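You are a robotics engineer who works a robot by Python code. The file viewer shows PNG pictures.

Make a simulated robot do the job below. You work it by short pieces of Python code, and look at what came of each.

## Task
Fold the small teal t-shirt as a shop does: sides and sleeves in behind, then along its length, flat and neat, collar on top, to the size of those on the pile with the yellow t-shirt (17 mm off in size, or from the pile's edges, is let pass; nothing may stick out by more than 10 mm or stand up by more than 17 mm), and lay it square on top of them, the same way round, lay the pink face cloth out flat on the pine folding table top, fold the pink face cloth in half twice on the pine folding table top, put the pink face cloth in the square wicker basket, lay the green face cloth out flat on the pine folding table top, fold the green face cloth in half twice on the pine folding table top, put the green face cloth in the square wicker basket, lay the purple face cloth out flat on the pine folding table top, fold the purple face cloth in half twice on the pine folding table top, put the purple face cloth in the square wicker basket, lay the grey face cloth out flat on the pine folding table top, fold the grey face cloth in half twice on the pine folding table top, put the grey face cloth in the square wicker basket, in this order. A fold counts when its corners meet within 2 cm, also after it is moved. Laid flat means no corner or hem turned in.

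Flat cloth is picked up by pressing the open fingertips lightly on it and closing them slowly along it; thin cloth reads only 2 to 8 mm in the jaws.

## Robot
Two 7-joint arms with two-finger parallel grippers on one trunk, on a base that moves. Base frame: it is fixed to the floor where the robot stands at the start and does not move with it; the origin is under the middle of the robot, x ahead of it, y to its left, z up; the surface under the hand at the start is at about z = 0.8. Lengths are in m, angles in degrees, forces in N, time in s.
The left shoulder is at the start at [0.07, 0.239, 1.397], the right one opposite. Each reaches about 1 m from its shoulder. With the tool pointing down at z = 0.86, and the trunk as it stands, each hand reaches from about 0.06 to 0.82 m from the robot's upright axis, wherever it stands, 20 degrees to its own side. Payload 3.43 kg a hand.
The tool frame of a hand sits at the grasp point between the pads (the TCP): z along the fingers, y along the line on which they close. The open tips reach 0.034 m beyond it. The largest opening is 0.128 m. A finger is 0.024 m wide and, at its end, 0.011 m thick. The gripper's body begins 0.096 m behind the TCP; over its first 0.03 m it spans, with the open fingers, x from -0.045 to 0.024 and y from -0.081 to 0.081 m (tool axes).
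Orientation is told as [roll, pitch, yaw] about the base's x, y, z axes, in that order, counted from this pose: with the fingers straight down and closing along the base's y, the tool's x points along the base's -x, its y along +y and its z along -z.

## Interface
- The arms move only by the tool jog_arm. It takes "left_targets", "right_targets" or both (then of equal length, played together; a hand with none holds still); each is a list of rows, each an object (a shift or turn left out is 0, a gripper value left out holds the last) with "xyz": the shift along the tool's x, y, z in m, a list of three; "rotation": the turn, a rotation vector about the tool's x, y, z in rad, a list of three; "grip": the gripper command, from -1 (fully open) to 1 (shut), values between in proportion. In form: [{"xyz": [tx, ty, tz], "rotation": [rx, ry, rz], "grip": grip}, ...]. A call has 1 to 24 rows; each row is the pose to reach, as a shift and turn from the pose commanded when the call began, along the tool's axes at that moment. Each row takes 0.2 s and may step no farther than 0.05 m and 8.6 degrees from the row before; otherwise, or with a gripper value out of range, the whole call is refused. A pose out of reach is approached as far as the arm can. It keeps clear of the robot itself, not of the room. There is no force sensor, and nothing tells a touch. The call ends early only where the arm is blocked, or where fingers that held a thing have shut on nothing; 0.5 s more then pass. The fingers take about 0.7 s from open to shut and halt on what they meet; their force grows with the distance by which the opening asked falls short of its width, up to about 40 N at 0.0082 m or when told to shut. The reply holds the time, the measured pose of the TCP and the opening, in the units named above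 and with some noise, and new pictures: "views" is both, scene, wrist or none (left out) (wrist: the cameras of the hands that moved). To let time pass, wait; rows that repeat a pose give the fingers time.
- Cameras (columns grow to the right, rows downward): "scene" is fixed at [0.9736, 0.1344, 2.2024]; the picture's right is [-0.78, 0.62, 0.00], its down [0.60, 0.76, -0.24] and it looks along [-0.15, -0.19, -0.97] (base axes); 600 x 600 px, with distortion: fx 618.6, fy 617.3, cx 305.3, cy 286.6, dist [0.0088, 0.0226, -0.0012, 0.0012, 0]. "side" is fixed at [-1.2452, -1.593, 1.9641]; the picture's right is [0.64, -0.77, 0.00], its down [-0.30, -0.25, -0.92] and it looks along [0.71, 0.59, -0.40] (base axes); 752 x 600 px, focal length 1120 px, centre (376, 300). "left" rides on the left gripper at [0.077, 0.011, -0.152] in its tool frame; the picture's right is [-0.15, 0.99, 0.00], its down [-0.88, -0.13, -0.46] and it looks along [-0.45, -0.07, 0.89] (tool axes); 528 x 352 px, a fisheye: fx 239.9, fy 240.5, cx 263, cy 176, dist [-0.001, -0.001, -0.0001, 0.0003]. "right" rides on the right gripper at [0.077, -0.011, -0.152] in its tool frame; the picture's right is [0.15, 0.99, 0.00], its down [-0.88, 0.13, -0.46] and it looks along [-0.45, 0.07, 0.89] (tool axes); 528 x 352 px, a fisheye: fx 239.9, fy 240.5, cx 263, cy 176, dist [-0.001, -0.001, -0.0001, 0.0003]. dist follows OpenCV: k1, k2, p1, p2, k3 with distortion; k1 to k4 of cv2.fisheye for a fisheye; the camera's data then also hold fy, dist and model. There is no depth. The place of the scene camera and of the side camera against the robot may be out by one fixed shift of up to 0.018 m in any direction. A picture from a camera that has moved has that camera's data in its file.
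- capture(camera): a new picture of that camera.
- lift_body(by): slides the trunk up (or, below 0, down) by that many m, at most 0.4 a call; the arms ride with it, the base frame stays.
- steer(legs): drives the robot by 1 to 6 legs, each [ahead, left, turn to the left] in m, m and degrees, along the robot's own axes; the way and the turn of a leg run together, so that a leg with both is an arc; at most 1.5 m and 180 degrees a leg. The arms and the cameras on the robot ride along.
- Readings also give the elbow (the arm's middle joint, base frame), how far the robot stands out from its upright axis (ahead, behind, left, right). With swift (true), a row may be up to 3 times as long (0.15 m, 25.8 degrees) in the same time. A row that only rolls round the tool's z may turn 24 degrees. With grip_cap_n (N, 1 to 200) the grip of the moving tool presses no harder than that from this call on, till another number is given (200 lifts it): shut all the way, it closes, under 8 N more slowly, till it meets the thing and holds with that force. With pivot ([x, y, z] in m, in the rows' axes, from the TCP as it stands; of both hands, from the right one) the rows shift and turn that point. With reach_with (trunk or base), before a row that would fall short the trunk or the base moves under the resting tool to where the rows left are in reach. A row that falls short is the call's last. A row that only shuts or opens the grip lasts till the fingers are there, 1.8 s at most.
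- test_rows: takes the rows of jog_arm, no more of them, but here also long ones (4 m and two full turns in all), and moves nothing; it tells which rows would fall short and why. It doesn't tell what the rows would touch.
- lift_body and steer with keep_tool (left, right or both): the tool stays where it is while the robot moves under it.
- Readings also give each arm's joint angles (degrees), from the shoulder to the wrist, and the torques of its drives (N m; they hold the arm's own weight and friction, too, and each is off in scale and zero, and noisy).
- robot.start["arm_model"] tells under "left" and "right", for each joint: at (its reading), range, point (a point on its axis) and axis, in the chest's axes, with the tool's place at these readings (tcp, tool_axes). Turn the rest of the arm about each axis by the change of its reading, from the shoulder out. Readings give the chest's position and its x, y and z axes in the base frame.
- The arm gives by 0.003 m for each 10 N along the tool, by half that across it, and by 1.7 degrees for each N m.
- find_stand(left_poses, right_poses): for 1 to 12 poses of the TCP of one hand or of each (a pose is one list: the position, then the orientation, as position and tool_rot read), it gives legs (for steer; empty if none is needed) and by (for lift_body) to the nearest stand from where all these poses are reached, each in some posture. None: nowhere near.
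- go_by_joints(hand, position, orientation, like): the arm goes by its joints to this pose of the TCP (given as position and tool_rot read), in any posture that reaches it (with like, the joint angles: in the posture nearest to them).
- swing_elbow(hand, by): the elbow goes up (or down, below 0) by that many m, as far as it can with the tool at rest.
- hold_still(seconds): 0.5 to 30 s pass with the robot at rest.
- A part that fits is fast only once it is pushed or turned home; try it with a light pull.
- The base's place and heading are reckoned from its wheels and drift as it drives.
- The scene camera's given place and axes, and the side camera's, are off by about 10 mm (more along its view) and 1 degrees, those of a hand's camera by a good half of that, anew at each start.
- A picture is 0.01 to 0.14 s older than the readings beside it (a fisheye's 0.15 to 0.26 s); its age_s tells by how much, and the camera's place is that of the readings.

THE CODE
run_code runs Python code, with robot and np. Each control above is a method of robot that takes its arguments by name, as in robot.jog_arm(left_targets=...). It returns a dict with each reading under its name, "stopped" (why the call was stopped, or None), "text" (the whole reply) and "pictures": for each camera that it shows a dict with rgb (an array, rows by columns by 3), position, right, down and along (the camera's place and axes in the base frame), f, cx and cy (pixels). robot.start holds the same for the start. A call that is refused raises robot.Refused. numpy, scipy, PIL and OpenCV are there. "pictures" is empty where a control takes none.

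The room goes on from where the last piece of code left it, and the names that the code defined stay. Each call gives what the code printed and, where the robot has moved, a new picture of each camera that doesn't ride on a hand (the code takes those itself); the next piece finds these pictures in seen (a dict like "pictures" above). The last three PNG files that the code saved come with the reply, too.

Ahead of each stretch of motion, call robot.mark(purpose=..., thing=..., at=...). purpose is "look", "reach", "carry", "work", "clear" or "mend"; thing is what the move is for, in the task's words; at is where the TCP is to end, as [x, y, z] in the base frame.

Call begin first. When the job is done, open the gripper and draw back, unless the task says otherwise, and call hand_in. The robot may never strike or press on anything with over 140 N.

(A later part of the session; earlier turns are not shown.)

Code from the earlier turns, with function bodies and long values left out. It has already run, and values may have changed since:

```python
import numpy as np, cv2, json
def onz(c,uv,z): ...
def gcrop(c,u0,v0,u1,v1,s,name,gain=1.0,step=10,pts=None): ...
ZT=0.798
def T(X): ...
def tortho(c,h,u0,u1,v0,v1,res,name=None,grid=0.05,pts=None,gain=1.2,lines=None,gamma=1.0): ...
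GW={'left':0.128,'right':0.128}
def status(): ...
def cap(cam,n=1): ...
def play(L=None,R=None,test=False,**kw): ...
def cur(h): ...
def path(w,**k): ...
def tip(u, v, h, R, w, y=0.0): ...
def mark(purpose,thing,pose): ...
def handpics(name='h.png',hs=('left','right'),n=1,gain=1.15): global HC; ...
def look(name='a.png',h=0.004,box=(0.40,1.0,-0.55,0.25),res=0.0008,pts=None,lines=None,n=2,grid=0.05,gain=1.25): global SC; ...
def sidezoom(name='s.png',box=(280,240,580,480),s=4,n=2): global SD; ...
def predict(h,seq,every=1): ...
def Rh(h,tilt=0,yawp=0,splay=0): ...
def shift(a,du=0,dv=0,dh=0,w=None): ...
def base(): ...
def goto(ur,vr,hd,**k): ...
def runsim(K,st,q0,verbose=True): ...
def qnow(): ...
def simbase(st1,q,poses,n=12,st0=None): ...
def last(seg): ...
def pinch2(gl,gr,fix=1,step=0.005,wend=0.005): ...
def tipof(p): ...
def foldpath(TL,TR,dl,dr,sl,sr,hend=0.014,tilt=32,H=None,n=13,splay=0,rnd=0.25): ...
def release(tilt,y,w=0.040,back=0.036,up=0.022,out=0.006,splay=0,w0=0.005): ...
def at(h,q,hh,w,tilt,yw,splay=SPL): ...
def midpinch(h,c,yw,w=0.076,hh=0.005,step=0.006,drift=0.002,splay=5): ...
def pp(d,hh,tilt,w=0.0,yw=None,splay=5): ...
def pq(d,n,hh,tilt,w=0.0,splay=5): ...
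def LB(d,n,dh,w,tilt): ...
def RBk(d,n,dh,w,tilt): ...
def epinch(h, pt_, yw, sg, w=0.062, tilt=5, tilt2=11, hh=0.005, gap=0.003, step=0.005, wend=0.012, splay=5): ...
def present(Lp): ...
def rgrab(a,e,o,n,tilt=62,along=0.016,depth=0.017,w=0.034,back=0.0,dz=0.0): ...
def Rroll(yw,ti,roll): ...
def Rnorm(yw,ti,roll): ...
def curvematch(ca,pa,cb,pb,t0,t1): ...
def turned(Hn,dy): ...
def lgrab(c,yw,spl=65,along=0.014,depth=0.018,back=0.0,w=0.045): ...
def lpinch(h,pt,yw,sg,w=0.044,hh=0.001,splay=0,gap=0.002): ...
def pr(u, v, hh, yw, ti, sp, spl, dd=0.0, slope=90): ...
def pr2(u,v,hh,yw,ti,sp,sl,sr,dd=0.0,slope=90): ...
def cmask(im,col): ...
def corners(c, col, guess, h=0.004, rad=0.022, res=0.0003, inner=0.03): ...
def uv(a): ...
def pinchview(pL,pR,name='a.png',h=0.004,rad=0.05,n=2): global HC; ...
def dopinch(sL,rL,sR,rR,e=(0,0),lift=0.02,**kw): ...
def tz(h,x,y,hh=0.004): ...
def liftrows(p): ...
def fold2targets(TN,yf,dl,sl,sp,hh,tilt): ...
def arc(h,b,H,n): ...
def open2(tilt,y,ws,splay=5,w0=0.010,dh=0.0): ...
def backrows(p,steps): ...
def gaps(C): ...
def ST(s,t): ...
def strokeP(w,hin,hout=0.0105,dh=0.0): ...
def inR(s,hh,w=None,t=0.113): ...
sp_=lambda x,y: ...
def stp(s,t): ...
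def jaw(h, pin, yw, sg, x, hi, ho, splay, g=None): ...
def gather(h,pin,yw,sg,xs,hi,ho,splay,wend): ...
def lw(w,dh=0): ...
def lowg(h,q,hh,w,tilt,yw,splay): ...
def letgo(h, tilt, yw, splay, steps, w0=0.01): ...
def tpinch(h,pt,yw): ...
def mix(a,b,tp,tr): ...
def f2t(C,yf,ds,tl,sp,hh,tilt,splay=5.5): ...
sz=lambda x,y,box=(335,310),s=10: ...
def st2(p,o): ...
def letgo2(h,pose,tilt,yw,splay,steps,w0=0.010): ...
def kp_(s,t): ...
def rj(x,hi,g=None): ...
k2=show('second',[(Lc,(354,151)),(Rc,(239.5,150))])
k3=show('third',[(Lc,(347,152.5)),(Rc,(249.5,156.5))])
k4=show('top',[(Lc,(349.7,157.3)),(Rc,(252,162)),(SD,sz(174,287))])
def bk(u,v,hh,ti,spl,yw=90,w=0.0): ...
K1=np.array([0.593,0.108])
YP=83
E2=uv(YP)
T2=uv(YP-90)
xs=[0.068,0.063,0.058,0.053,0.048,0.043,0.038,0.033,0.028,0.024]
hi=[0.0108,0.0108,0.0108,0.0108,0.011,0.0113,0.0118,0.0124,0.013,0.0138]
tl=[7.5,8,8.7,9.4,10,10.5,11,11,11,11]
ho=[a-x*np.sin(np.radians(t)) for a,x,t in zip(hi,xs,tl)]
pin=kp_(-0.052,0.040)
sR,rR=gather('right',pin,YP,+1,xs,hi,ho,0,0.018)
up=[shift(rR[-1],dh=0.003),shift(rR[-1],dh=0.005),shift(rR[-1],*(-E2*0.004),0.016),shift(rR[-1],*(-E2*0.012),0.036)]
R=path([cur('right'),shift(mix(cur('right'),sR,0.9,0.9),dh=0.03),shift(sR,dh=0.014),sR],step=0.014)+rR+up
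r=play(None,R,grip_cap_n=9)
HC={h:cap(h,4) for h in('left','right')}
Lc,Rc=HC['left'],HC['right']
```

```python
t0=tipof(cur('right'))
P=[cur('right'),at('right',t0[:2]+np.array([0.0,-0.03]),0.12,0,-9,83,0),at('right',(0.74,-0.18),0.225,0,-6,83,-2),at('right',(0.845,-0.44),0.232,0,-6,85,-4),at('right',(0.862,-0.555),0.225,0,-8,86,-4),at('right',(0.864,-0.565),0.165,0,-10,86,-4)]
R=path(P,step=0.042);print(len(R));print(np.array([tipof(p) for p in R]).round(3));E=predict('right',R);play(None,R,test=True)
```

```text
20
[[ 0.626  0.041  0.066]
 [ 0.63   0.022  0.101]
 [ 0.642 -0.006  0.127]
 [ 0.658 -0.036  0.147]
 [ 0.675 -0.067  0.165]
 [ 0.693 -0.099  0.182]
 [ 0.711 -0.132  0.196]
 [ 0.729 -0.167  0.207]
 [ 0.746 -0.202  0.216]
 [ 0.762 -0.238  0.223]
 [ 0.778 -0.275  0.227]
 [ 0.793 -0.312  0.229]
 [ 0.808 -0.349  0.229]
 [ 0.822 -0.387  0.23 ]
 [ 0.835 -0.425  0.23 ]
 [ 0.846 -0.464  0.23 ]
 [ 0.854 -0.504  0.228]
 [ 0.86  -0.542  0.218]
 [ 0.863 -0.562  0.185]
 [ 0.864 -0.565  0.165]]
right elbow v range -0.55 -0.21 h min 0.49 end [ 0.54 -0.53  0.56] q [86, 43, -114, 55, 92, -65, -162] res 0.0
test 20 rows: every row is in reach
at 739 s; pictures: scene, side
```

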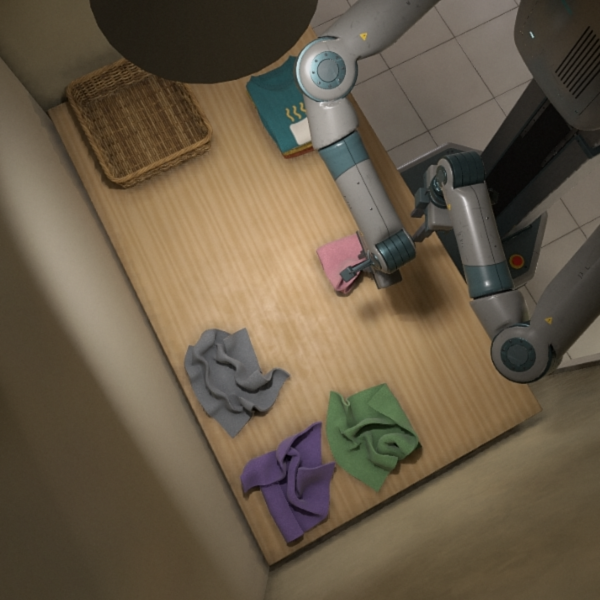

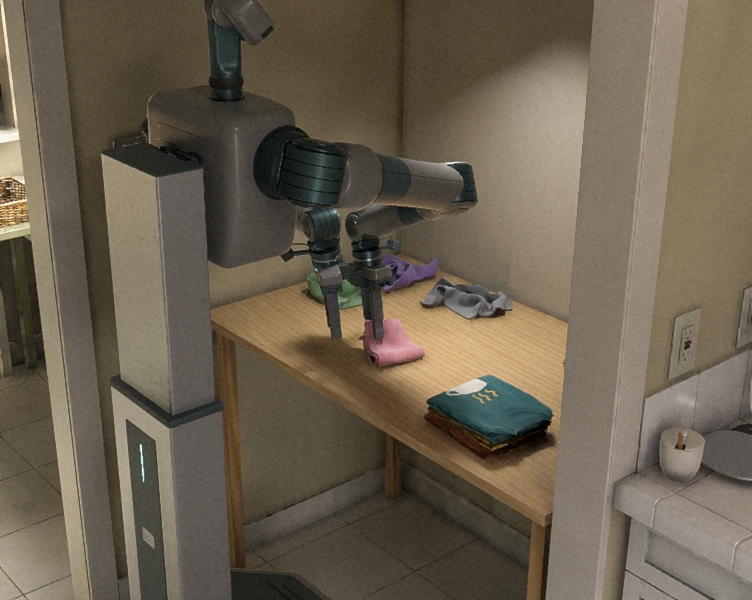

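```python
P=[cur('right'),at('right',t0[:2]+np.array([0.0,-0.03]),0.12,0,-9,83,0),at('right',(0.75,-0.18),0.225,0,-6,83,-2),at('right',(0.865,-0.44),0.235,0,-6,84,-5),at('right',(0.882,-0.545),0.215,0,-8,85,-6)]
R=path(P,step=0.042);E=predict('right',R)
mark('carry','pink face cloth',R[-1])
r=play(None,R);status();handpics(hs=('right',),n=3);look('a.png',0.05,(0.72,1.14,-0.70,-0.32),0.0004)
```

```text
right elbow v range -0.54 -0.21 h min 0.49 end [ 0.54 -0.54  0.58] q [90, 44, -113, 57, 93, -68, -161] res 0.0
left tcp [0.4939 0.0419 0.1334] err [-0.3 -1.4 -0.3] ori [-30.1   0.2  -7.3] w 0.0473 elbow [0.53 0.37 0.36] q [53, 26, -96, 132, 43, -98, 74]
right tcp [ 0.8783 -0.5394  0.2497] err [-0.6  0.6  1.2] ori [175.7  -8.3  -5.2] w 0.0186 elbow [ 0.53 -0.55  0.59] q [90, 45, -112, 60, 91, -68, -159]
t 744.1 stopped None chest z 1.395
at 745 s; pictures: scene, side, h.png, a.png
```

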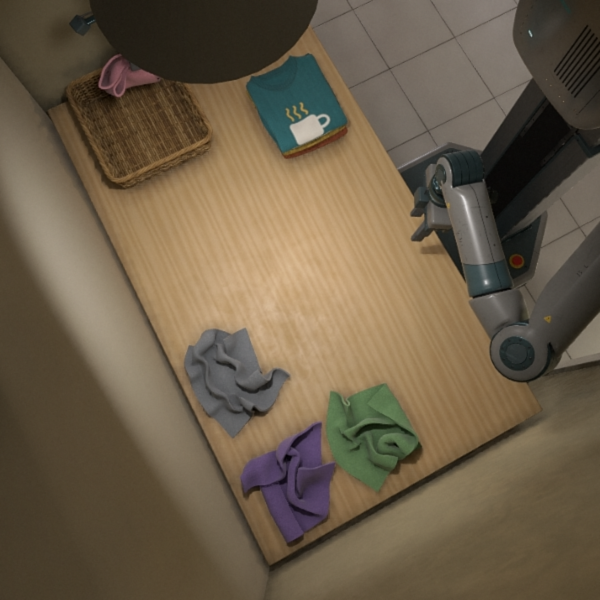

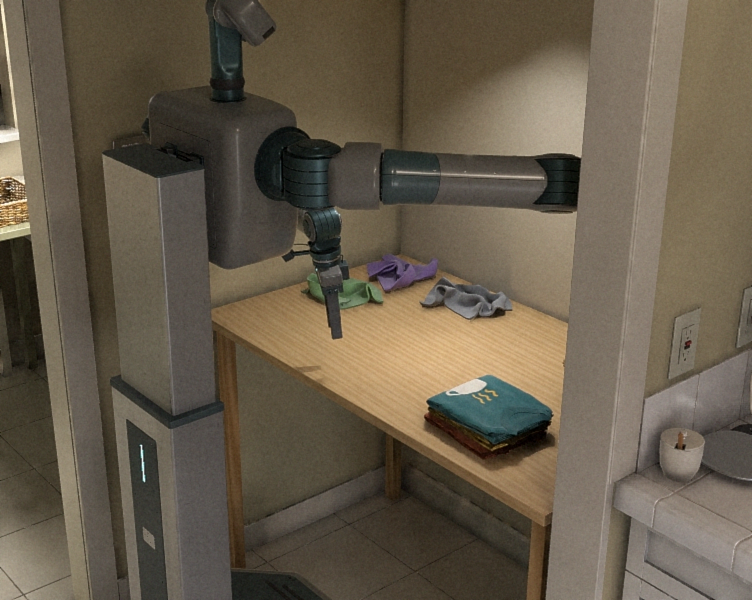

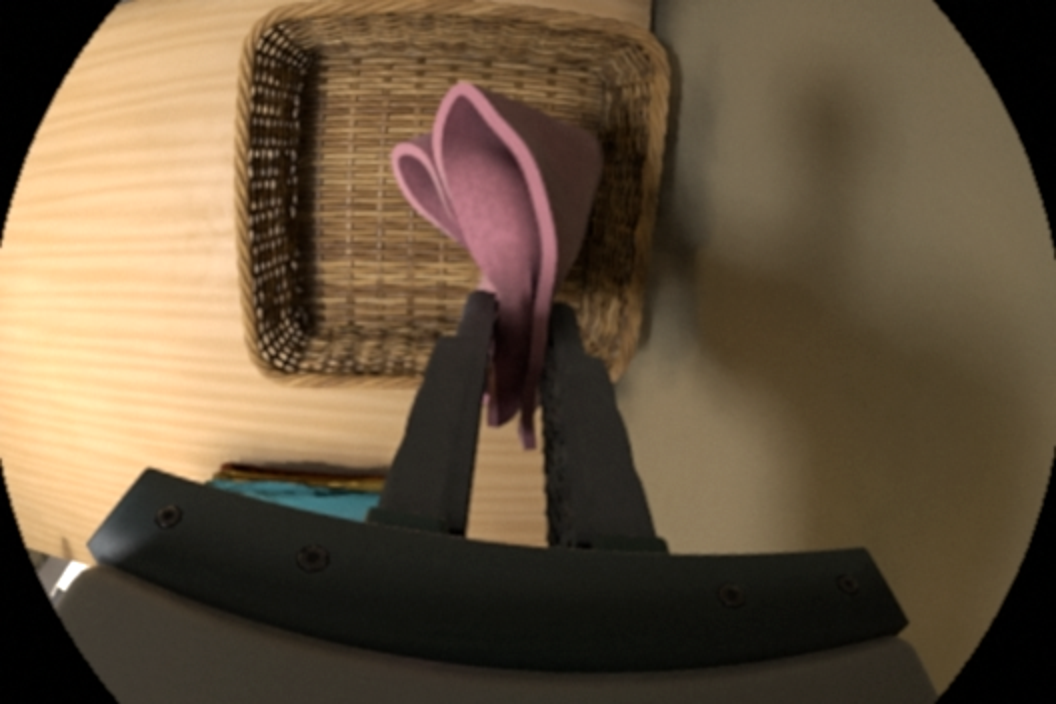

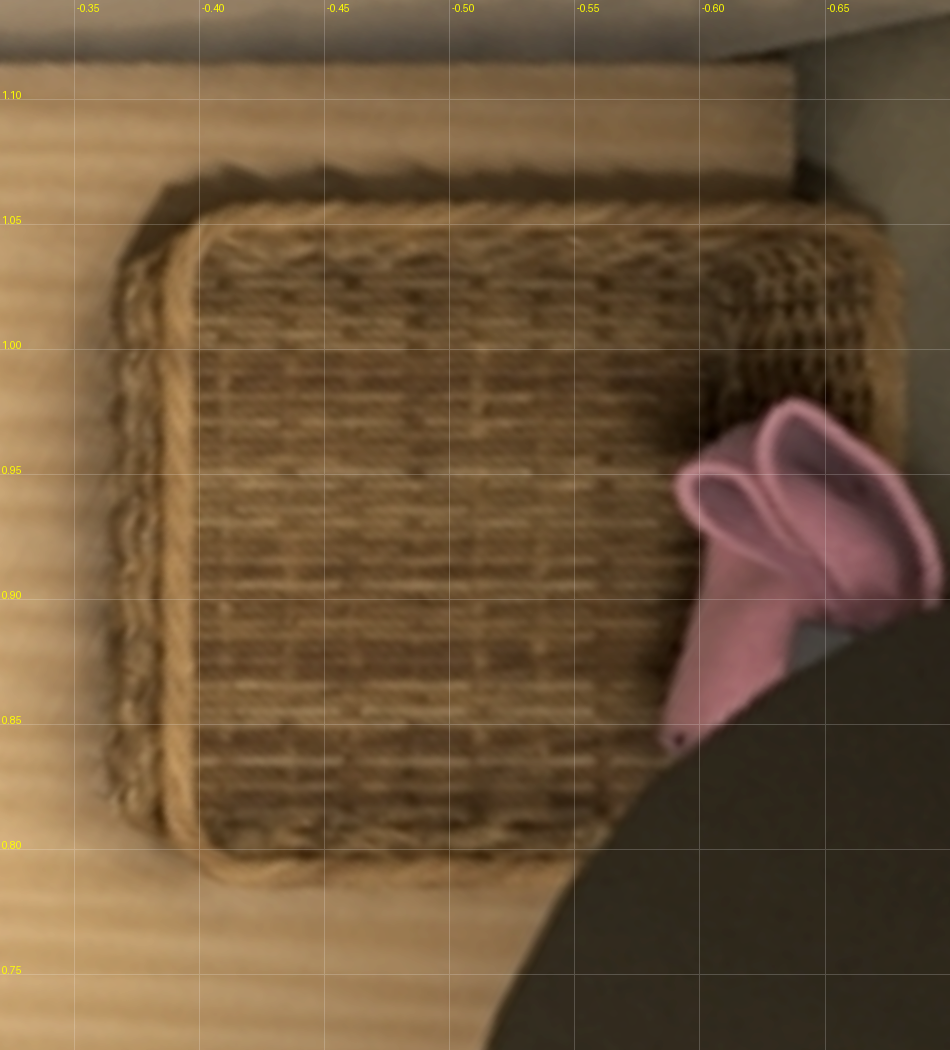

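```python
Rc=HC['right'];SC=cap('scene',6)
tortho(Rc,0.008,0.74,1.10,-0.70,-0.34,0.0004,'r.png',gain=1.6)
tortho(SC,0.008,0.74,1.10,-0.70,-0.34,0.0004,'a.png',gain=1.9)
gcrop(SC,60,45,220,195,7,'s.png',1.8,10)
```

```text
at 745 s; pictures: r.png, a.png, s.png
```

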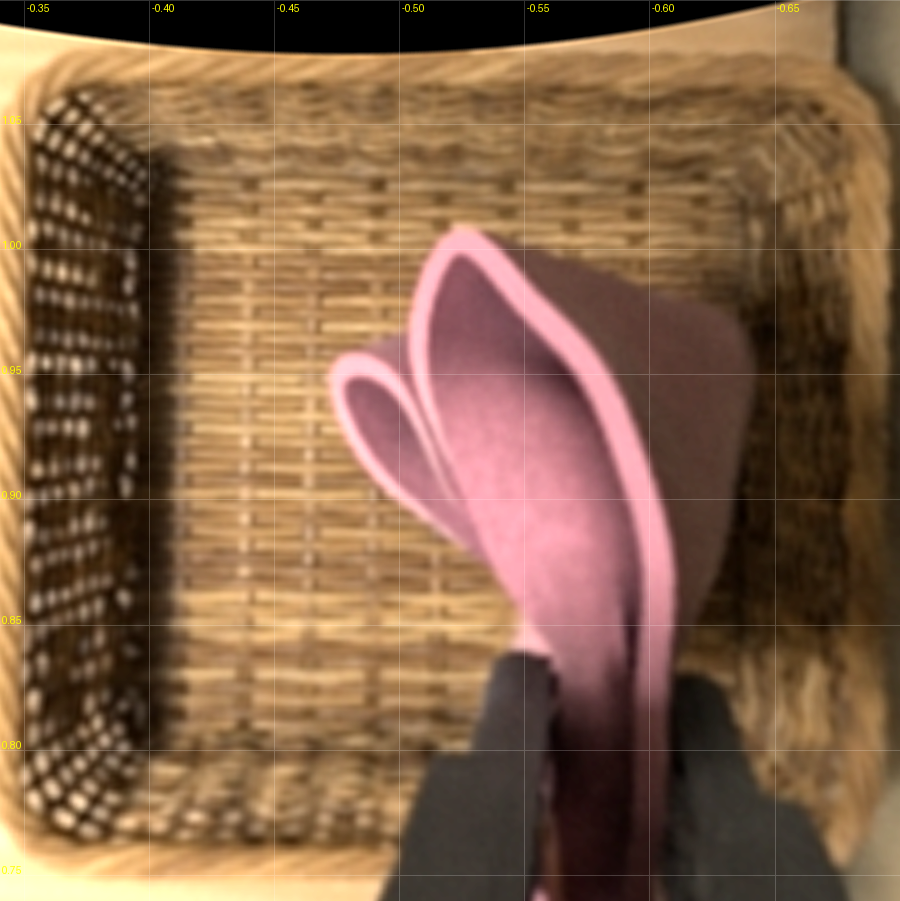

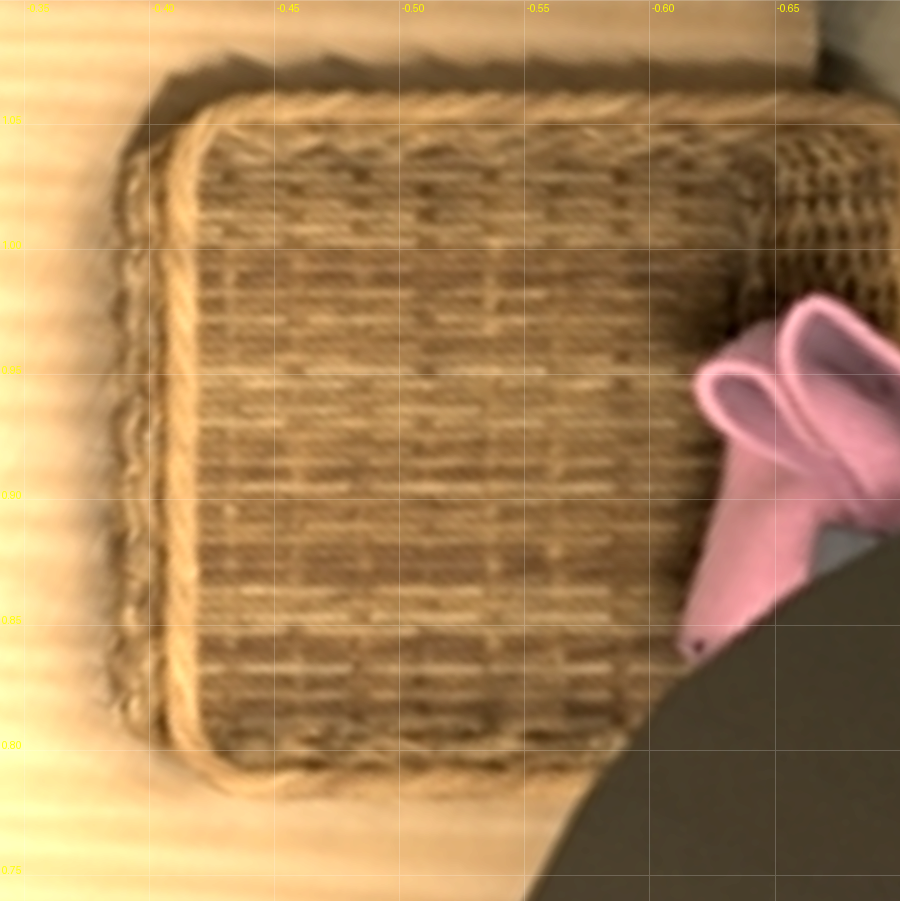

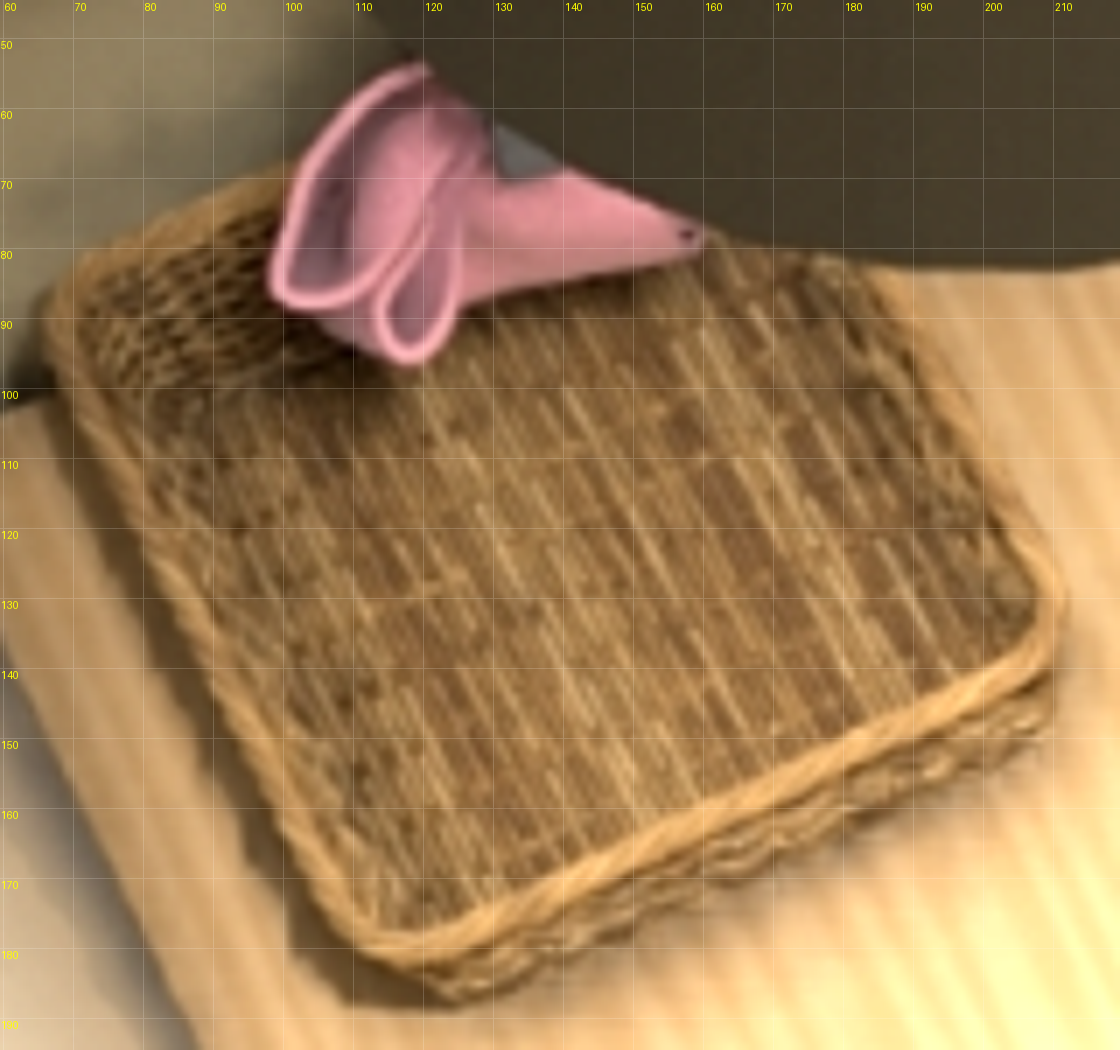

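```python
def laypath(uj,vend,hf,yw=87,ti=-17,spl=-3):
    # uj: the jaw's u, vend: the jaw centre's final v, hf: height of what the packet is laid on
    K=[(-0.066,0.135,-11,spl-2),(-0.060,0.092,-13,spl-1),(-0.032,0.055,ti,spl),(-0.008,0.028,ti,spl),(0.0,0.021,ti,spl)]
    return [at('right',(uj+dv*np.cos(np.radians(yw)),vend+dv),hf+hh,0,t,yw,s) for dv,hh,t,s in K]
def opening(pose,yw,spl,steps,w0=0.018):
    p,R,_=pose;t=T(p+R@np.array([0,w0/2,0.034]))   # the inner finger's tip (right hand, edge facing ahead)
    return [tip(t[0]+uv(yw)[0]*b,t[1]+uv(yw)[1]*b,t[2]+dh,Rh('right',ti,yw,spl),w,y=w/2) for b,dh,w,ti in steps]
LP=laypath(0.926,-0.477,0.006)
R=path([cur('right')]+LP,step=0.017);print(np.array([tipof(p) for p in R]).round(3))
OP=opening(LP[-1],87,-3,[(0,0.0,0.028,-15),(0,0.001,0.040,-11),(0.001,0.005,0.048,-7),(0.003,0.016,0.050,-5),(0.004,0.038,0.050,-4),(0.004,0.07,0.05,-3),(0.004,0.095,0.05,-3)])
print(T(LP[-1][0]+LP[-1][1]@np.array([0,0.009,0.034])),[T(p[0]+p[1]@np.array([0,-p[2]/2-0.011,0.034])).round(3) for p in OP])
predict('right',R);predict('right',R+OP);play(None,R+OP,test=True)
```

```text
[[ 0.886 -0.545  0.208]
 [ 0.893 -0.544  0.194]
 [ 0.901 -0.544  0.18 ]
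 [ 0.908 -0.544  0.167]
 [ 0.915 -0.543  0.152]
 [ 0.92  -0.542  0.138]
 [ 0.923 -0.54   0.122]
 [ 0.923 -0.537  0.107]
 [ 0.923 -0.531  0.093]
 [ 0.924 -0.523  0.08 ]
 [ 0.924 -0.514  0.068]
 [ 0.925 -0.504  0.056]
 [ 0.925 -0.494  0.044]
 [ 0.926 -0.483  0.032]
 [ 0.926 -0.477  0.027]]
[ 0.92554956 -0.48559495  0.02963135] [array([ 0.928, -0.448,  0.02 ]), array([ 0.928, -0.436,  0.021]), array([ 0.929, -0.426,  0.027]), array([ 0.929, -0.422,  0.04 ]), array([ 0.929, -0.421,  0.063]), array([ 0.929, -0.421,  0.096]), array([ 0.929, -0.421,  0.121])]
right elbow v range -0.53 -0.36 h min 0.45 end [ 0.6  -0.36  0.45] q [74, 15, -147, 20, 127, -53, -172] res 0.0195
right elbow v range -0.53 -0.36 h min 0.44 end [ 0.59 -0.43  0.49] q [75, 27, -96, 31, 90, -70, -172] res 0.0218
test 22 rows: right hand would fall short: row 8, 9, 10, 11, 12, 13, 14, 15, 16, 17, 18, 19, 20, 21 (row 8: joint 7 at its end (1 is at the shoulder); short by 0.012 m and 1.0 degrees; another posture of the arm reaches the last pose; with reach_with the robot looks for a place from which the rows are in reach)
at 745 s; pictures: scene, side
```

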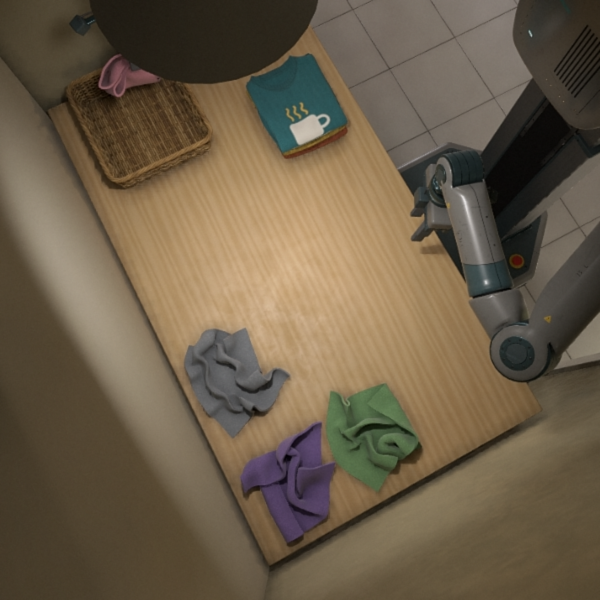

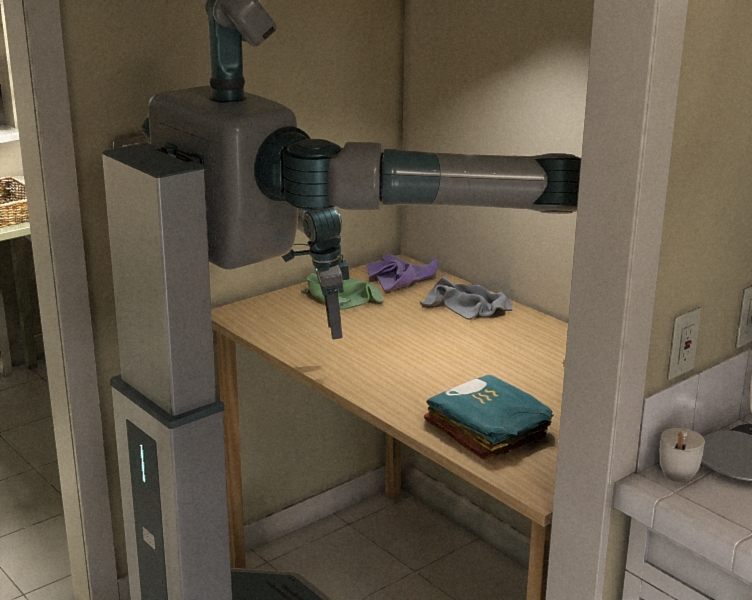

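```python
SC=cap('scene',8);tortho(SC,0.01,0.68,1.12,-0.02,0.54,0.0004,'a.png',gain=1.7)
SD=cap('side',8);gcrop(SD,298,245,448,320,9,'s.png',1.6,10)
gcrop(SC,318,375,430,498,9,'g.png',1.9,10)
```

```text
at 745 s; pictures: a.png, s.png, g.png
```

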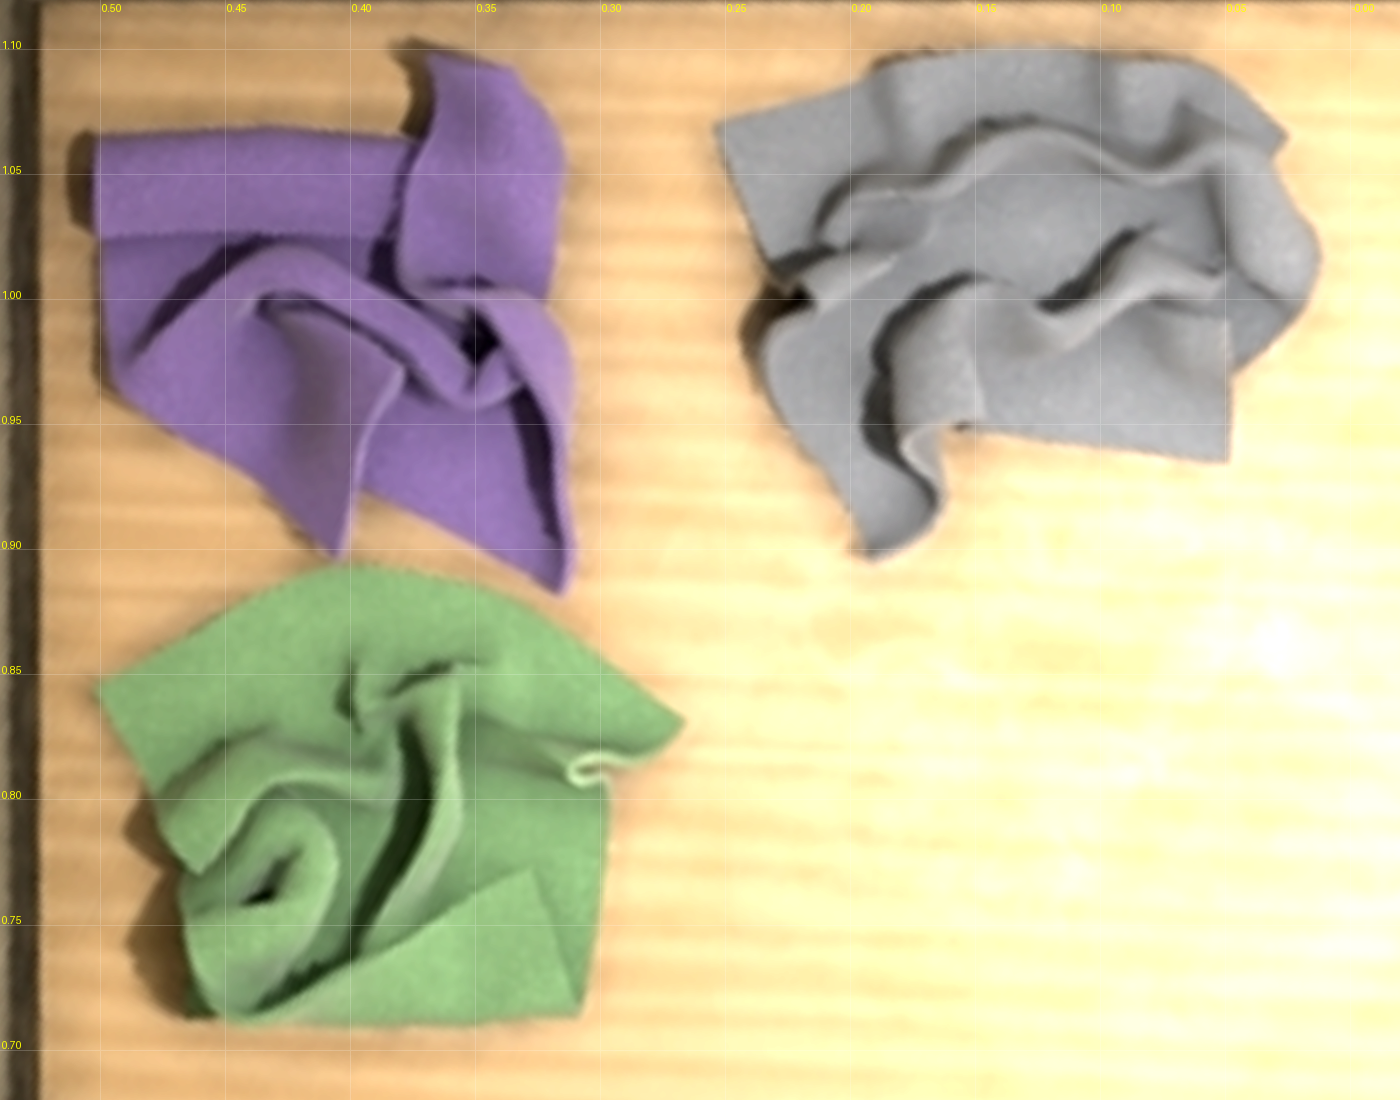

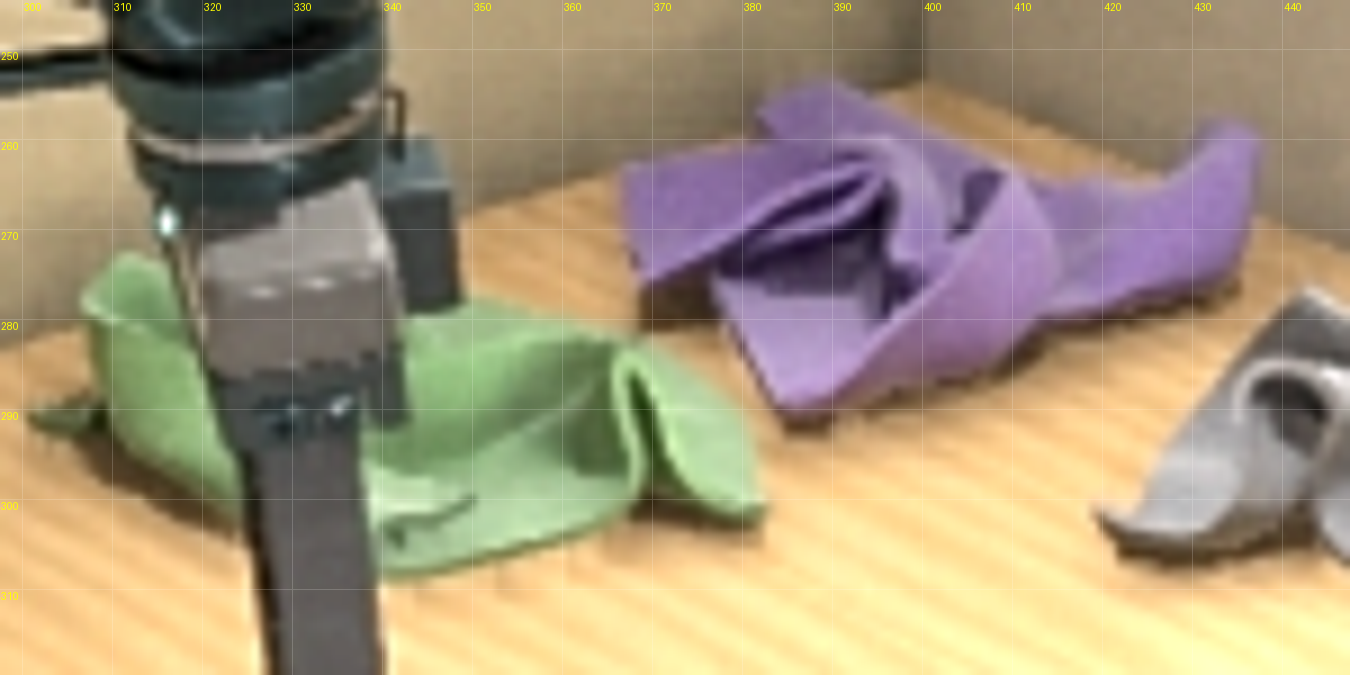

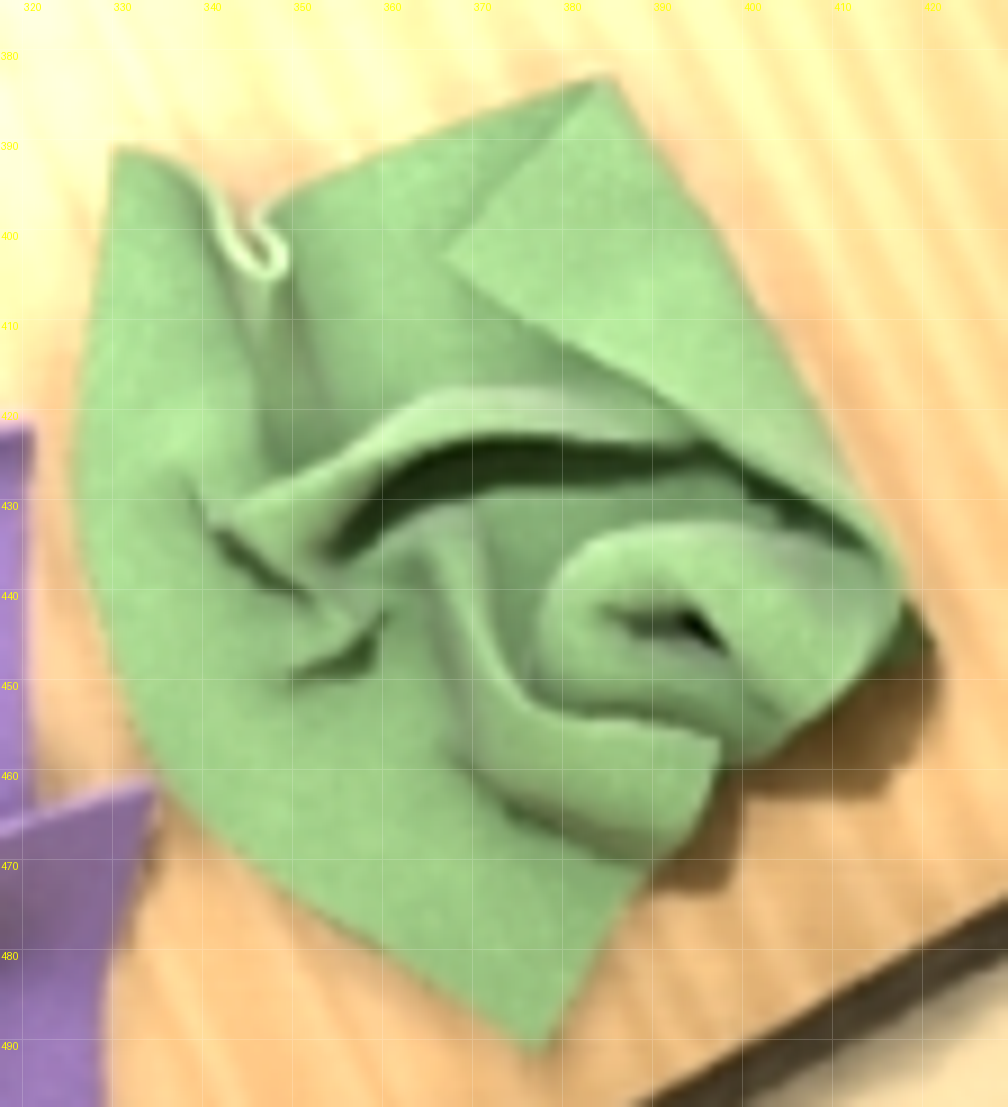

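```python
def cyc(uc,vc,y0):
    a=uv(y0);l=uv(y0+90);c=np.array([uc,vc]);P=lambda x,y:c+a*x+l*y
    K=[('pick',(at('left',(0.66,0.33),0.14,0,10,0,0),at('right',(0.825,0.290),0.002,0,-6,-36,6))),
       ('drag',(at('left',(0.80,0.25),0.002,0,-6,25,0),at('right',(0.76,0.0),0.03,0,5,-10,0))),
       ('hang',pr2(*P(0.11,0),0.29,y0,16,0.229,4,4)),
       ('lay',pr2(*P(-0.105,0),0.016,y0,30,0.229,0,0)),
       ('f1s',pr2(*P(0.11,0),0.002,y0,-6,0.235,0,0)),
       ('f1e',pr2(*P(-0.105,0),0.014,y0,28,0.235,0,0)),
       ('f1off',pr2(*P(-0.14,0),0.05,y0,24,0.245,0,0)),
       ('f2s',(at('left',P(-0.115,-0.10),0.003,0,6,y0+90,5.5),at('right',P(-0.025,-0.10),0.003,0,6,y0+90,5.5))),
       ('f2e',(at('left',P(-0.115,0.11),0.02,0,-18,y0+90,5.5),at('right',P(-0.025,0.11),0.02,0,-18,y0+90,5.5))),
       ('cp',(at('left',P(-0.22,0.06),0.10,0,4,y0+70,5.5),at('right',P(-0.095,0.11),0.01,0,-9,y0+90,0))),
       ('mid',(None,at('right',(0.80,-0.3),0.23,0,-6,85,-2))),
       ('Btch',(None,at('right',(0.923,-0.54),0.11,0,-12,87,-4))),
       ('Bend',(None,at('right',(0.926,-0.477),0.027,0,-17,87,-3))),
       ('Aabv',(None,at('right',(0.85,-0.60),0.22,0,-12,87,-3))),
       ('Aend',(None,at('right',(0.85,-0.55),0.03,0,-17,87,0)))]
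    return K
qs={'left':np.array([70,25,-115,110,50,-65,0.]),'right':np.array([72,10,-120,95,60,-60,10.])}
for st_,c in [((0.21,-0.05,0),(0.765,-0.085,-10)),((0.21,-0.05,10),(0.765,-0.085,-10)),((0.18,-0.03,12),(0.75,-0.08,-10))]:
    print('stand',st_);runsim(cyc(*c),st_,qs)
```

```text
stand (0.21, -0.05, 0)
pick   | l el [0.46 0.58 0.57] q [86, 69, -122, 127, 55, -59, -21]  | r el [ 0.61 -0.09  0.4 ] q [59, -23, -97, 33, 73, -57, 8] RES 0.081 gap 0.134
drag   | l el [0.62 0.43 0.48] q [72, 38, -115, 77, 89, -55, -24]  | r el [ 0.67 -0.3   0.43] q [68, 6, -107, 83, 64, -70, 6]  gap 0.175
hang   | l el [0.68 0.33 0.64] q [97, 24, -108, 96, 82, -63, -25]  | r el [ 0.64 -0.53  0.6 ] q [91, 38, -100, 109, 72, -75, -6]  gap 0.162
lay    | l el [0.63 0.35 0.41] q [64, 26, -126, 118, 13, -74, 22]  | r el [ 0.6  -0.46  0.37] q [57, 27, -121, 121, 14, -90, 35]  gap 0.133
f1s    | l el [0.68 0.17 0.44] q [70, 1, -116, 39, 101, -64, -61]  | r el [ 0.66 -0.41  0.45] q [70, 21, -110, 63, 90, -62, -35]  gap 0.139
f1e    | l el [0.65 0.34 0.44] q [69, 23, -131, 118, 16, -70, 26]  | r el [ 0.62 -0.45  0.39] q [61, 25, -125, 121, 17, -86, 39]  gap 0.139
f1off  | l el [0.65 0.35 0.46] q [73, 25, -131, 126, 21, -73, 26]  | r el [ 0.63 -0.46  0.41] q [63, 26, -124, 130, 22, -90, 40]  gap 0.149
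f2s    | l el [0.6  0.15 0.31] q [48, -1, -95, 89, 42, -92, 83]  | r el [ 0.7  -0.39  0.56] q [87, 16, -147, 94, 91, -27, -95]  gap 0.031
f2e    | l el [0.54 0.43 0.36] q [47, 39, -87, 109, 54, -60, 63]  | r el [ 0.66 -0.12  0.48] q [76, -20, -139, 48, 114, -68, -105]  gap 0.031
cp     | l el [0.6  0.34 0.36] q [53, 25, -97, 131, 44, -98, 76]  | r el [ 0.68 -0.13  0.54] q [85, -19, -144, 76, 102, -47, -79]  gap 0.063
mid    | r el [ 0.65 -0.46  0.74] q [115, 26, -147, 105, 101, -47, -111]  gap 0.304
Btch   | r el [ 0.65 -0.51  0.59] q [92, 34, -142, 61, 106, -49, -153]  gap 0.334
Bend   | r el [ 0.67 -0.44  0.52] q [82, 23, -144, 52, 104, -48, -145]  gap 0.306
Aabv   | r el [ 0.57 -0.6   0.68] q [110, 49, -147, 82, 99, -55, -151]  gap 0.338
Aend   | r el [ 0.64 -0.52  0.55] q [86, 34, -146, 66, 96, -46, -141]  gap 0.331
stand (0.21, -0.05, 10)
pick   | l el [0.44 0.57 0.57] q [86, 55, -120, 121, 60, -59, -24]  | r el [ 0.61 -0.02  0.41] q [60, -23, -90, 20, 75, -59, 1] RES 0.031 gap 0.112
drag   | l el [0.59 0.41 0.46] q [71, 24, -112, 67, 91, -59, -30]  | r el [ 0.74 -0.24  0.53] q [83, 9, -131, 92, 73, -50, 23]  gap 0.175
hang   | l el [0.65 0.32 0.63] q [95, 11, -105, 86, 84, -64, -33]  | r el [ 0.67 -0.49  0.73] q [117, 42, -137, 117, 77, -53, 5]  gap 0.162
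lay    | l el [0.59 0.36 0.41] q [66, 17, -125, 113, 17, -69, 15]  | r el [ 0.71 -0.36  0.43] q [69, 24, -141, 126, 17, -88, 62]  gap 0.133
f1s    | l el [0.62 0.12 0.43] q [66, -15, -115, 20, 101, -67, -73] RES 0.014 | r el [ 0.73 -0.38  0.53] q [83, 28, -138, 74, 108, -42, -31]  gap 0.141
f1e    | l el [0.61 0.34 0.45] q [72, 13, -132, 112, 20, -65, 22]  | r el [ 0.71 -0.36  0.44] q [70, 24, -142, 126, 18, -85, 62]  gap 0.139
f1off  | l el [0.62 0.35 0.48] q [76, 15, -132, 120, 25, -68, 22]  | r el [ 0.71 -0.37  0.46] q [72, 25, -141, 134, 21, -88, 63]  gap 0.149
f2s    | l el [0.56 0.14 0.32] q [49, -10, -99, 82, 44, -89, 78]  | r el [ 0.73 -0.39  0.55] q [87, 29, -147, 101, 76, -27, -82]  gap 0.031
f2e    | l el [0.51 0.42 0.35] q [51, 28, -90, 102, 58, -62, 56]  | r el [ 0.71 -0.13  0.51] q [80, -7, -137, 62, 110, -64, -95]  gap 0.031
cp     | l el [0.57 0.34 0.37] q [57, 16, -101, 126, 47, -95, 71]  | r el [ 0.72 -0.13  0.54] q [86, -7, -142, 85, 94, -46, -69]  gap 0.078
mid    | r el [ 0.67 -0.49  0.72] q [116, 43, -147, 113, 91, -53, -104]  gap 0.304
Btch   | r el [ 0.66 -0.54  0.6 ] q [95, 50, -144, 71, 98, -47, -147]  gap 0.306
Bend   | r el [ 0.7  -0.46  0.54] q [85, 38, -144, 64, 96, -45, -136]  gap 0.296
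Aabv   | r el [ 0.56 -0.63  0.65] q [116, 68, -147, 89, 88, -62, -148]  gap 0.306
Aend   | r el [ 0.66 -0.53  0.56] q [87, 50, -145, 75, 88, -45, -134]  gap 0.306
stand (0.18, -0.03, 12)
pick   | l el [0.44 0.57 0.56] q [86, 48, -118, 115, 63, -59, -25]  | r el [ 0.6  -0.01  0.42] q [64, -20, -104, 20, 91, -56, -1] RES 0.030 gap 0.106
drag   | l el [0.56 0.39 0.45] q [70, 16, -110, 55, 93, -62, -36]  | r el [ 0.72 -0.27  0.5 ] q [78, 18, -122, 90, 70, -56, 16]  gap 0.175
hang   | l el [0.62 0.32 0.62] q [94, 5, -104, 79, 86, -64, -37]  | r el [ 0.64 -0.51  0.67] q [108, 52, -124, 116, 75, -63, -1]  gap 0.162
lay    | l el [0.56 0.37 0.42] q [67, 13, -125, 109, 19, -67, 14]  | r el [ 0.66 -0.39  0.42] q [64, 33, -133, 126, 13, -88, 53]  gap 0.133
f1s    | l el [0.59 0.14 0.43] q [67, -18, -117, 20, 102, -65, -72] RES 0.034 | r el [ 0.7  -0.38  0.51] q [80, 33, -131, 73, 103, -46, -33]  gap 0.147
f1e    | l el [0.59 0.34 0.46] q [74, 8, -134, 108, 23, -62, 23]  | r el [ 0.68 -0.38  0.44] q [68, 31, -139, 126, 15, -84, 57]  gap 0.139
f1off  | l el [0.59 0.35 0.49] q [78, 9, -133, 116, 29, -64, 23]  | r el [ 0.68 -0.38  0.45] q [70, 33, -138, 134, 19, -87, 57]  gap 0.149
f2s    | l el [0.54 0.14 0.35] q [52, -15, -103, 75, 48, -85, 76]  | r el [ 0.7  -0.39  0.56] q [87, 33, -147, 101, 79, -27, -86]  gap 0.031
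f2e    | l el [0.49 0.42 0.36] q [55, 23, -94, 98, 61, -60, 56]  | r el [ 0.7  -0.12  0.51] q [81, -3, -137, 64, 109, -63, -95]  gap 0.031
cp     | l el [0.55 0.35 0.39] q [62, 11, -104, 121, 50, -91, 72]  | r el [ 0.7  -0.12  0.54] q [86, -3, -143, 87, 93, -46, -69]  gap 0.079
mid    | r el [ 0.64 -0.49  0.71] q [116, 47, -147, 109, 93, -55, -110]  gap 0.297
Btch   | r el [ 0.64 -0.5   0.58] q [92, 51, -141, 62, 103, -49, -155]  gap 0.297
Bend   | r el [ 0.68 -0.43  0.53] q [82, 39, -143, 56, 102, -46, -145]  gap 0.280
Aabv   | r el [ 0.55 -0.59  0.65] q [115, 68, -147, 81, 92, -61, -154]  gap 0.297
Aend   | r el [ 0.64 -0.5   0.55] q [85, 51, -145, 67, 95, -44, -143]  gap 0.295
at 745 s; pictures: none, as the robot has not moved
```

```python
for PS in [(0.22,-0.04,20),(0.22,-0.02,17),(0.21,-0.01,20)]:
    print(PS)
    q=simbase(PS,qnow(),{'left':cur('left'),'right':cur('right')})
    runsim([('now',(cur('left'),cur('right')))]+[('lay%d'%i,(None,p)) for i,p in enumerate(LP[::2])]+[('up',(None,at('right',(0.92,-0.46),0.15,0,-3,87,-3))),
      ('mid',(at('left',(0.62,0.16),0.14,0,5,30,4),at('right',(0.86,-0.1),0.16,0,-3,30,0))),
      ('pick',(at('left',(0.62,0.20),0.14,0,5,25,8),at('right',(0.828,0.287),0.002,0,-6,-36,6))),
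      ('drag',(at('left',(0.80,0.25),0.002,0,-6,25,0),at('right',(0.76,0.0),0.03,0,5,-10,0)))],PS,q)
```

```text
(0.22, -0.04, 20)
left elbow v [0.37, 0.38, 0.38, 0.38, 0.38, 0.38, 0.38, 0.38, 0.38, 0.38, 0.38, 0.38] [0.5  0.38 0.33] [52, 12, -103, 131, 42, -101, 68]
right elbow v [-0.55, -0.56, -0.57, -0.58, -0.59, -0.59, -0.6, -0.61, -0.61, -0.62, -0.62, -0.62] [ 0.56 -0.62  0.59] [98, 87, -117, 95, 78, -71, -144]
now    | l el [0.5  0.38 0.33] q [52, 12, -103, 131, 42, -101, 68]  | r el [ 0.56 -0.62  0.59] q [98, 87, -117, 95, 78, -71, -144]  gap 0.265
lay0   | r el [ 0.63 -0.58  0.58] q [89, 76, -121, 83, 80, -60, -145]  gap 0.265
lay1   | r el [ 0.68 -0.53  0.55] q [80, 65, -125, 77, 78, -55, -135]  gap 0.265
lay2   | r el [ 0.7  -0.5   0.53] q [76, 60, -125, 74, 77, -53, -131]  gap 0.265
up     | r el [ 0.64 -0.57  0.58] q [90, 75, -119, 87, 87, -60, -143]  gap 0.265
mid    | l el [0.5  0.49 0.46] q [71, 26, -101, 122, 59, -81, 20]  | r el [ 0.77 -0.38  0.57] q [87, 43, -114, 99, 86, -68, -44]  gap 0.281
pick   | l el [0.46 0.53 0.47] q [71, 34, -102, 124, 58, -74, 9]  | r el [ 0.69 -0.02  0.42] q [65, -9, -105, 34, 89, -57, 11]  gap 0.101
drag   | l el [0.55 0.39 0.42] q [66, 11, -101, 57, 83, -68, -36]  | r el [ 0.78 -0.26  0.5 ] q [78, 26, -124, 102, 62, -58, 29]  gap 0.175
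(0.22, -0.02, 17)
left elbow v [0.37, 0.37, 0.37, 0.37, 0.37, 0.37, 0.37, 0.37, 0.37, 0.37, 0.37, 0.37] [0.52 0.37 0.33] [51, 11, -102, 131, 41, -103, 71]
right elbow v [-0.55, -0.56, -0.56, -0.57, -0.58, -0.58, -0.59, -0.59, -0.6, -0.6, -0.61, -0.61] [ 0.56 -0.61  0.59] [97, 83, -117, 92, 80, -69, -147]
now    | l el [0.52 0.37 0.33] q [51, 11, -102, 131, 41, -103, 71]  | r el [ 0.56 -0.61  0.59] q [97, 83, -117, 92, 80, -69, -147]  gap 0.258
lay0   | r el [ 0.62 -0.57  0.58] q [88, 73, -120, 79, 82, -59, -149]  gap 0.258
lay1   | r el [ 0.67 -0.51  0.54] q [79, 62, -123, 73, 79, -55, -139]  gap 0.258
lay2   | r el [ 0.69 -0.49  0.52] q [76, 57, -123, 71, 79, -53, -135]  gap 0.258
up     | r el [ 0.63 -0.56  0.58] q [88, 71, -118, 83, 88, -60, -146]  gap 0.258
mid    | l el [0.53 0.49 0.46] q [70, 26, -101, 124, 58, -83, 24]  | r el [ 0.76 -0.38  0.57] q [87, 41, -113, 97, 87, -68, -47]  gap 0.281
pick   | l el [0.48 0.54 0.47] q [70, 35, -102, 126, 57, -75, 14]  | r el [ 0.68 -0.02  0.42] q [65, -10, -105, 35, 89, -57, 10]  gap 0.100
drag   | l el [0.56 0.41 0.42] q [66, 14, -101, 62, 82, -68, -31]  | r el [ 0.77 -0.27  0.5 ] q [78, 25, -124, 102, 62, -58, 27]  gap 0.175
(0.21, -0.01, 20)
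left elbow v [0.37, 0.37, 0.38, 0.38, 0.38, 0.38, 0.38, 0.38, 0.38, 0.38, 0.38, 0.38] [0.5  0.38 0.33] [52, 7, -102, 127, 43, -102, 69]
right elbow v [-0.55, -0.55, -0.56, -0.57, -0.57, -0.58, -0.58, -0.59, -0.59, -0.59, -0.59, -0.59] [ 0.55 -0.59  0.59] [97, 87, -116, 90, 80, -69, -150]
now    | l el [0.5  0.38 0.33] q [52, 7, -102, 127, 43, -102, 69]  | r el [ 0.55 -0.59  0.59] q [97, 87, -116, 90, 80, -69, -150]  gap 0.246
lay0   | r el [ 0.62 -0.55  0.58] q [88, 76, -121, 77, 84, -58, -151]  gap 0.246
lay1   | r el [ 0.67 -0.5   0.54] q [79, 65, -124, 72, 81, -54, -141]  gap 0.246
lay2   | r el [ 0.69 -0.47  0.52] q [75, 61, -125, 70, 81, -51, -137]  gap 0.246
up     | r el [ 0.63 -0.54  0.58] q [89, 75, -119, 82, 90, -60, -149]  gap 0.246
mid    | l el [0.51 0.49 0.45] q [70, 22, -100, 120, 59, -83, 22]  | r el [ 0.75 -0.37  0.58] q [88, 46, -114, 98, 87, -67, -48]  gap 0.281
pick   | l el [0.47 0.54 0.46] q [70, 30, -101, 122, 58, -76, 11]  | r el [ 0.7  -0.02  0.42] q [67, -4, -106, 42, 89, -56, 14]  gap 0.108
drag   | l el [0.55 0.39 0.42] q [65, 7, -100, 54, 82, -69, -35]  | r el [ 0.77 -0.26  0.51] q [78, 30, -125, 104, 62, -57, 27]  gap 0.175
at 745 s; pictures: none, as the robot has not moved
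```

```python
PS=(0.207,-0.005,20)
mark('carry','pink face cloth',cur('right'))
r=goto(*PS,keep_tool='both');GW['right']=0.0
status();handpics(n=3)
Rc=HC['right'];tortho(Rc,0.008,0.74,1.10,-0.70,-0.34,0.0004,'r.png',gain=1.6)
```

```text
base [ 2.12500e-01 -6.40000e-03  1.92526e+01] None
left tcp [0.4931 0.0398 0.1333] err [0. 0. 0.] ori [-30.6   0.3  -7.3] w 0.0473 elbow [0.5  0.37 0.33] q [52, 7, -102, 128, 42, -102, 70]
right tcp [ 0.8747 -0.543   0.2493] err [0. 0. 0.] ori [175.6  -8.5  -5.3] w 0.0186 elbow [ 0.54 -0.59  0.59] q [95, 88, -113, 91, 79, -70, -150]
t 748.3 stopped None chest z 1.3961
at 750 s; pictures: scene, side, h.png, r.png
```

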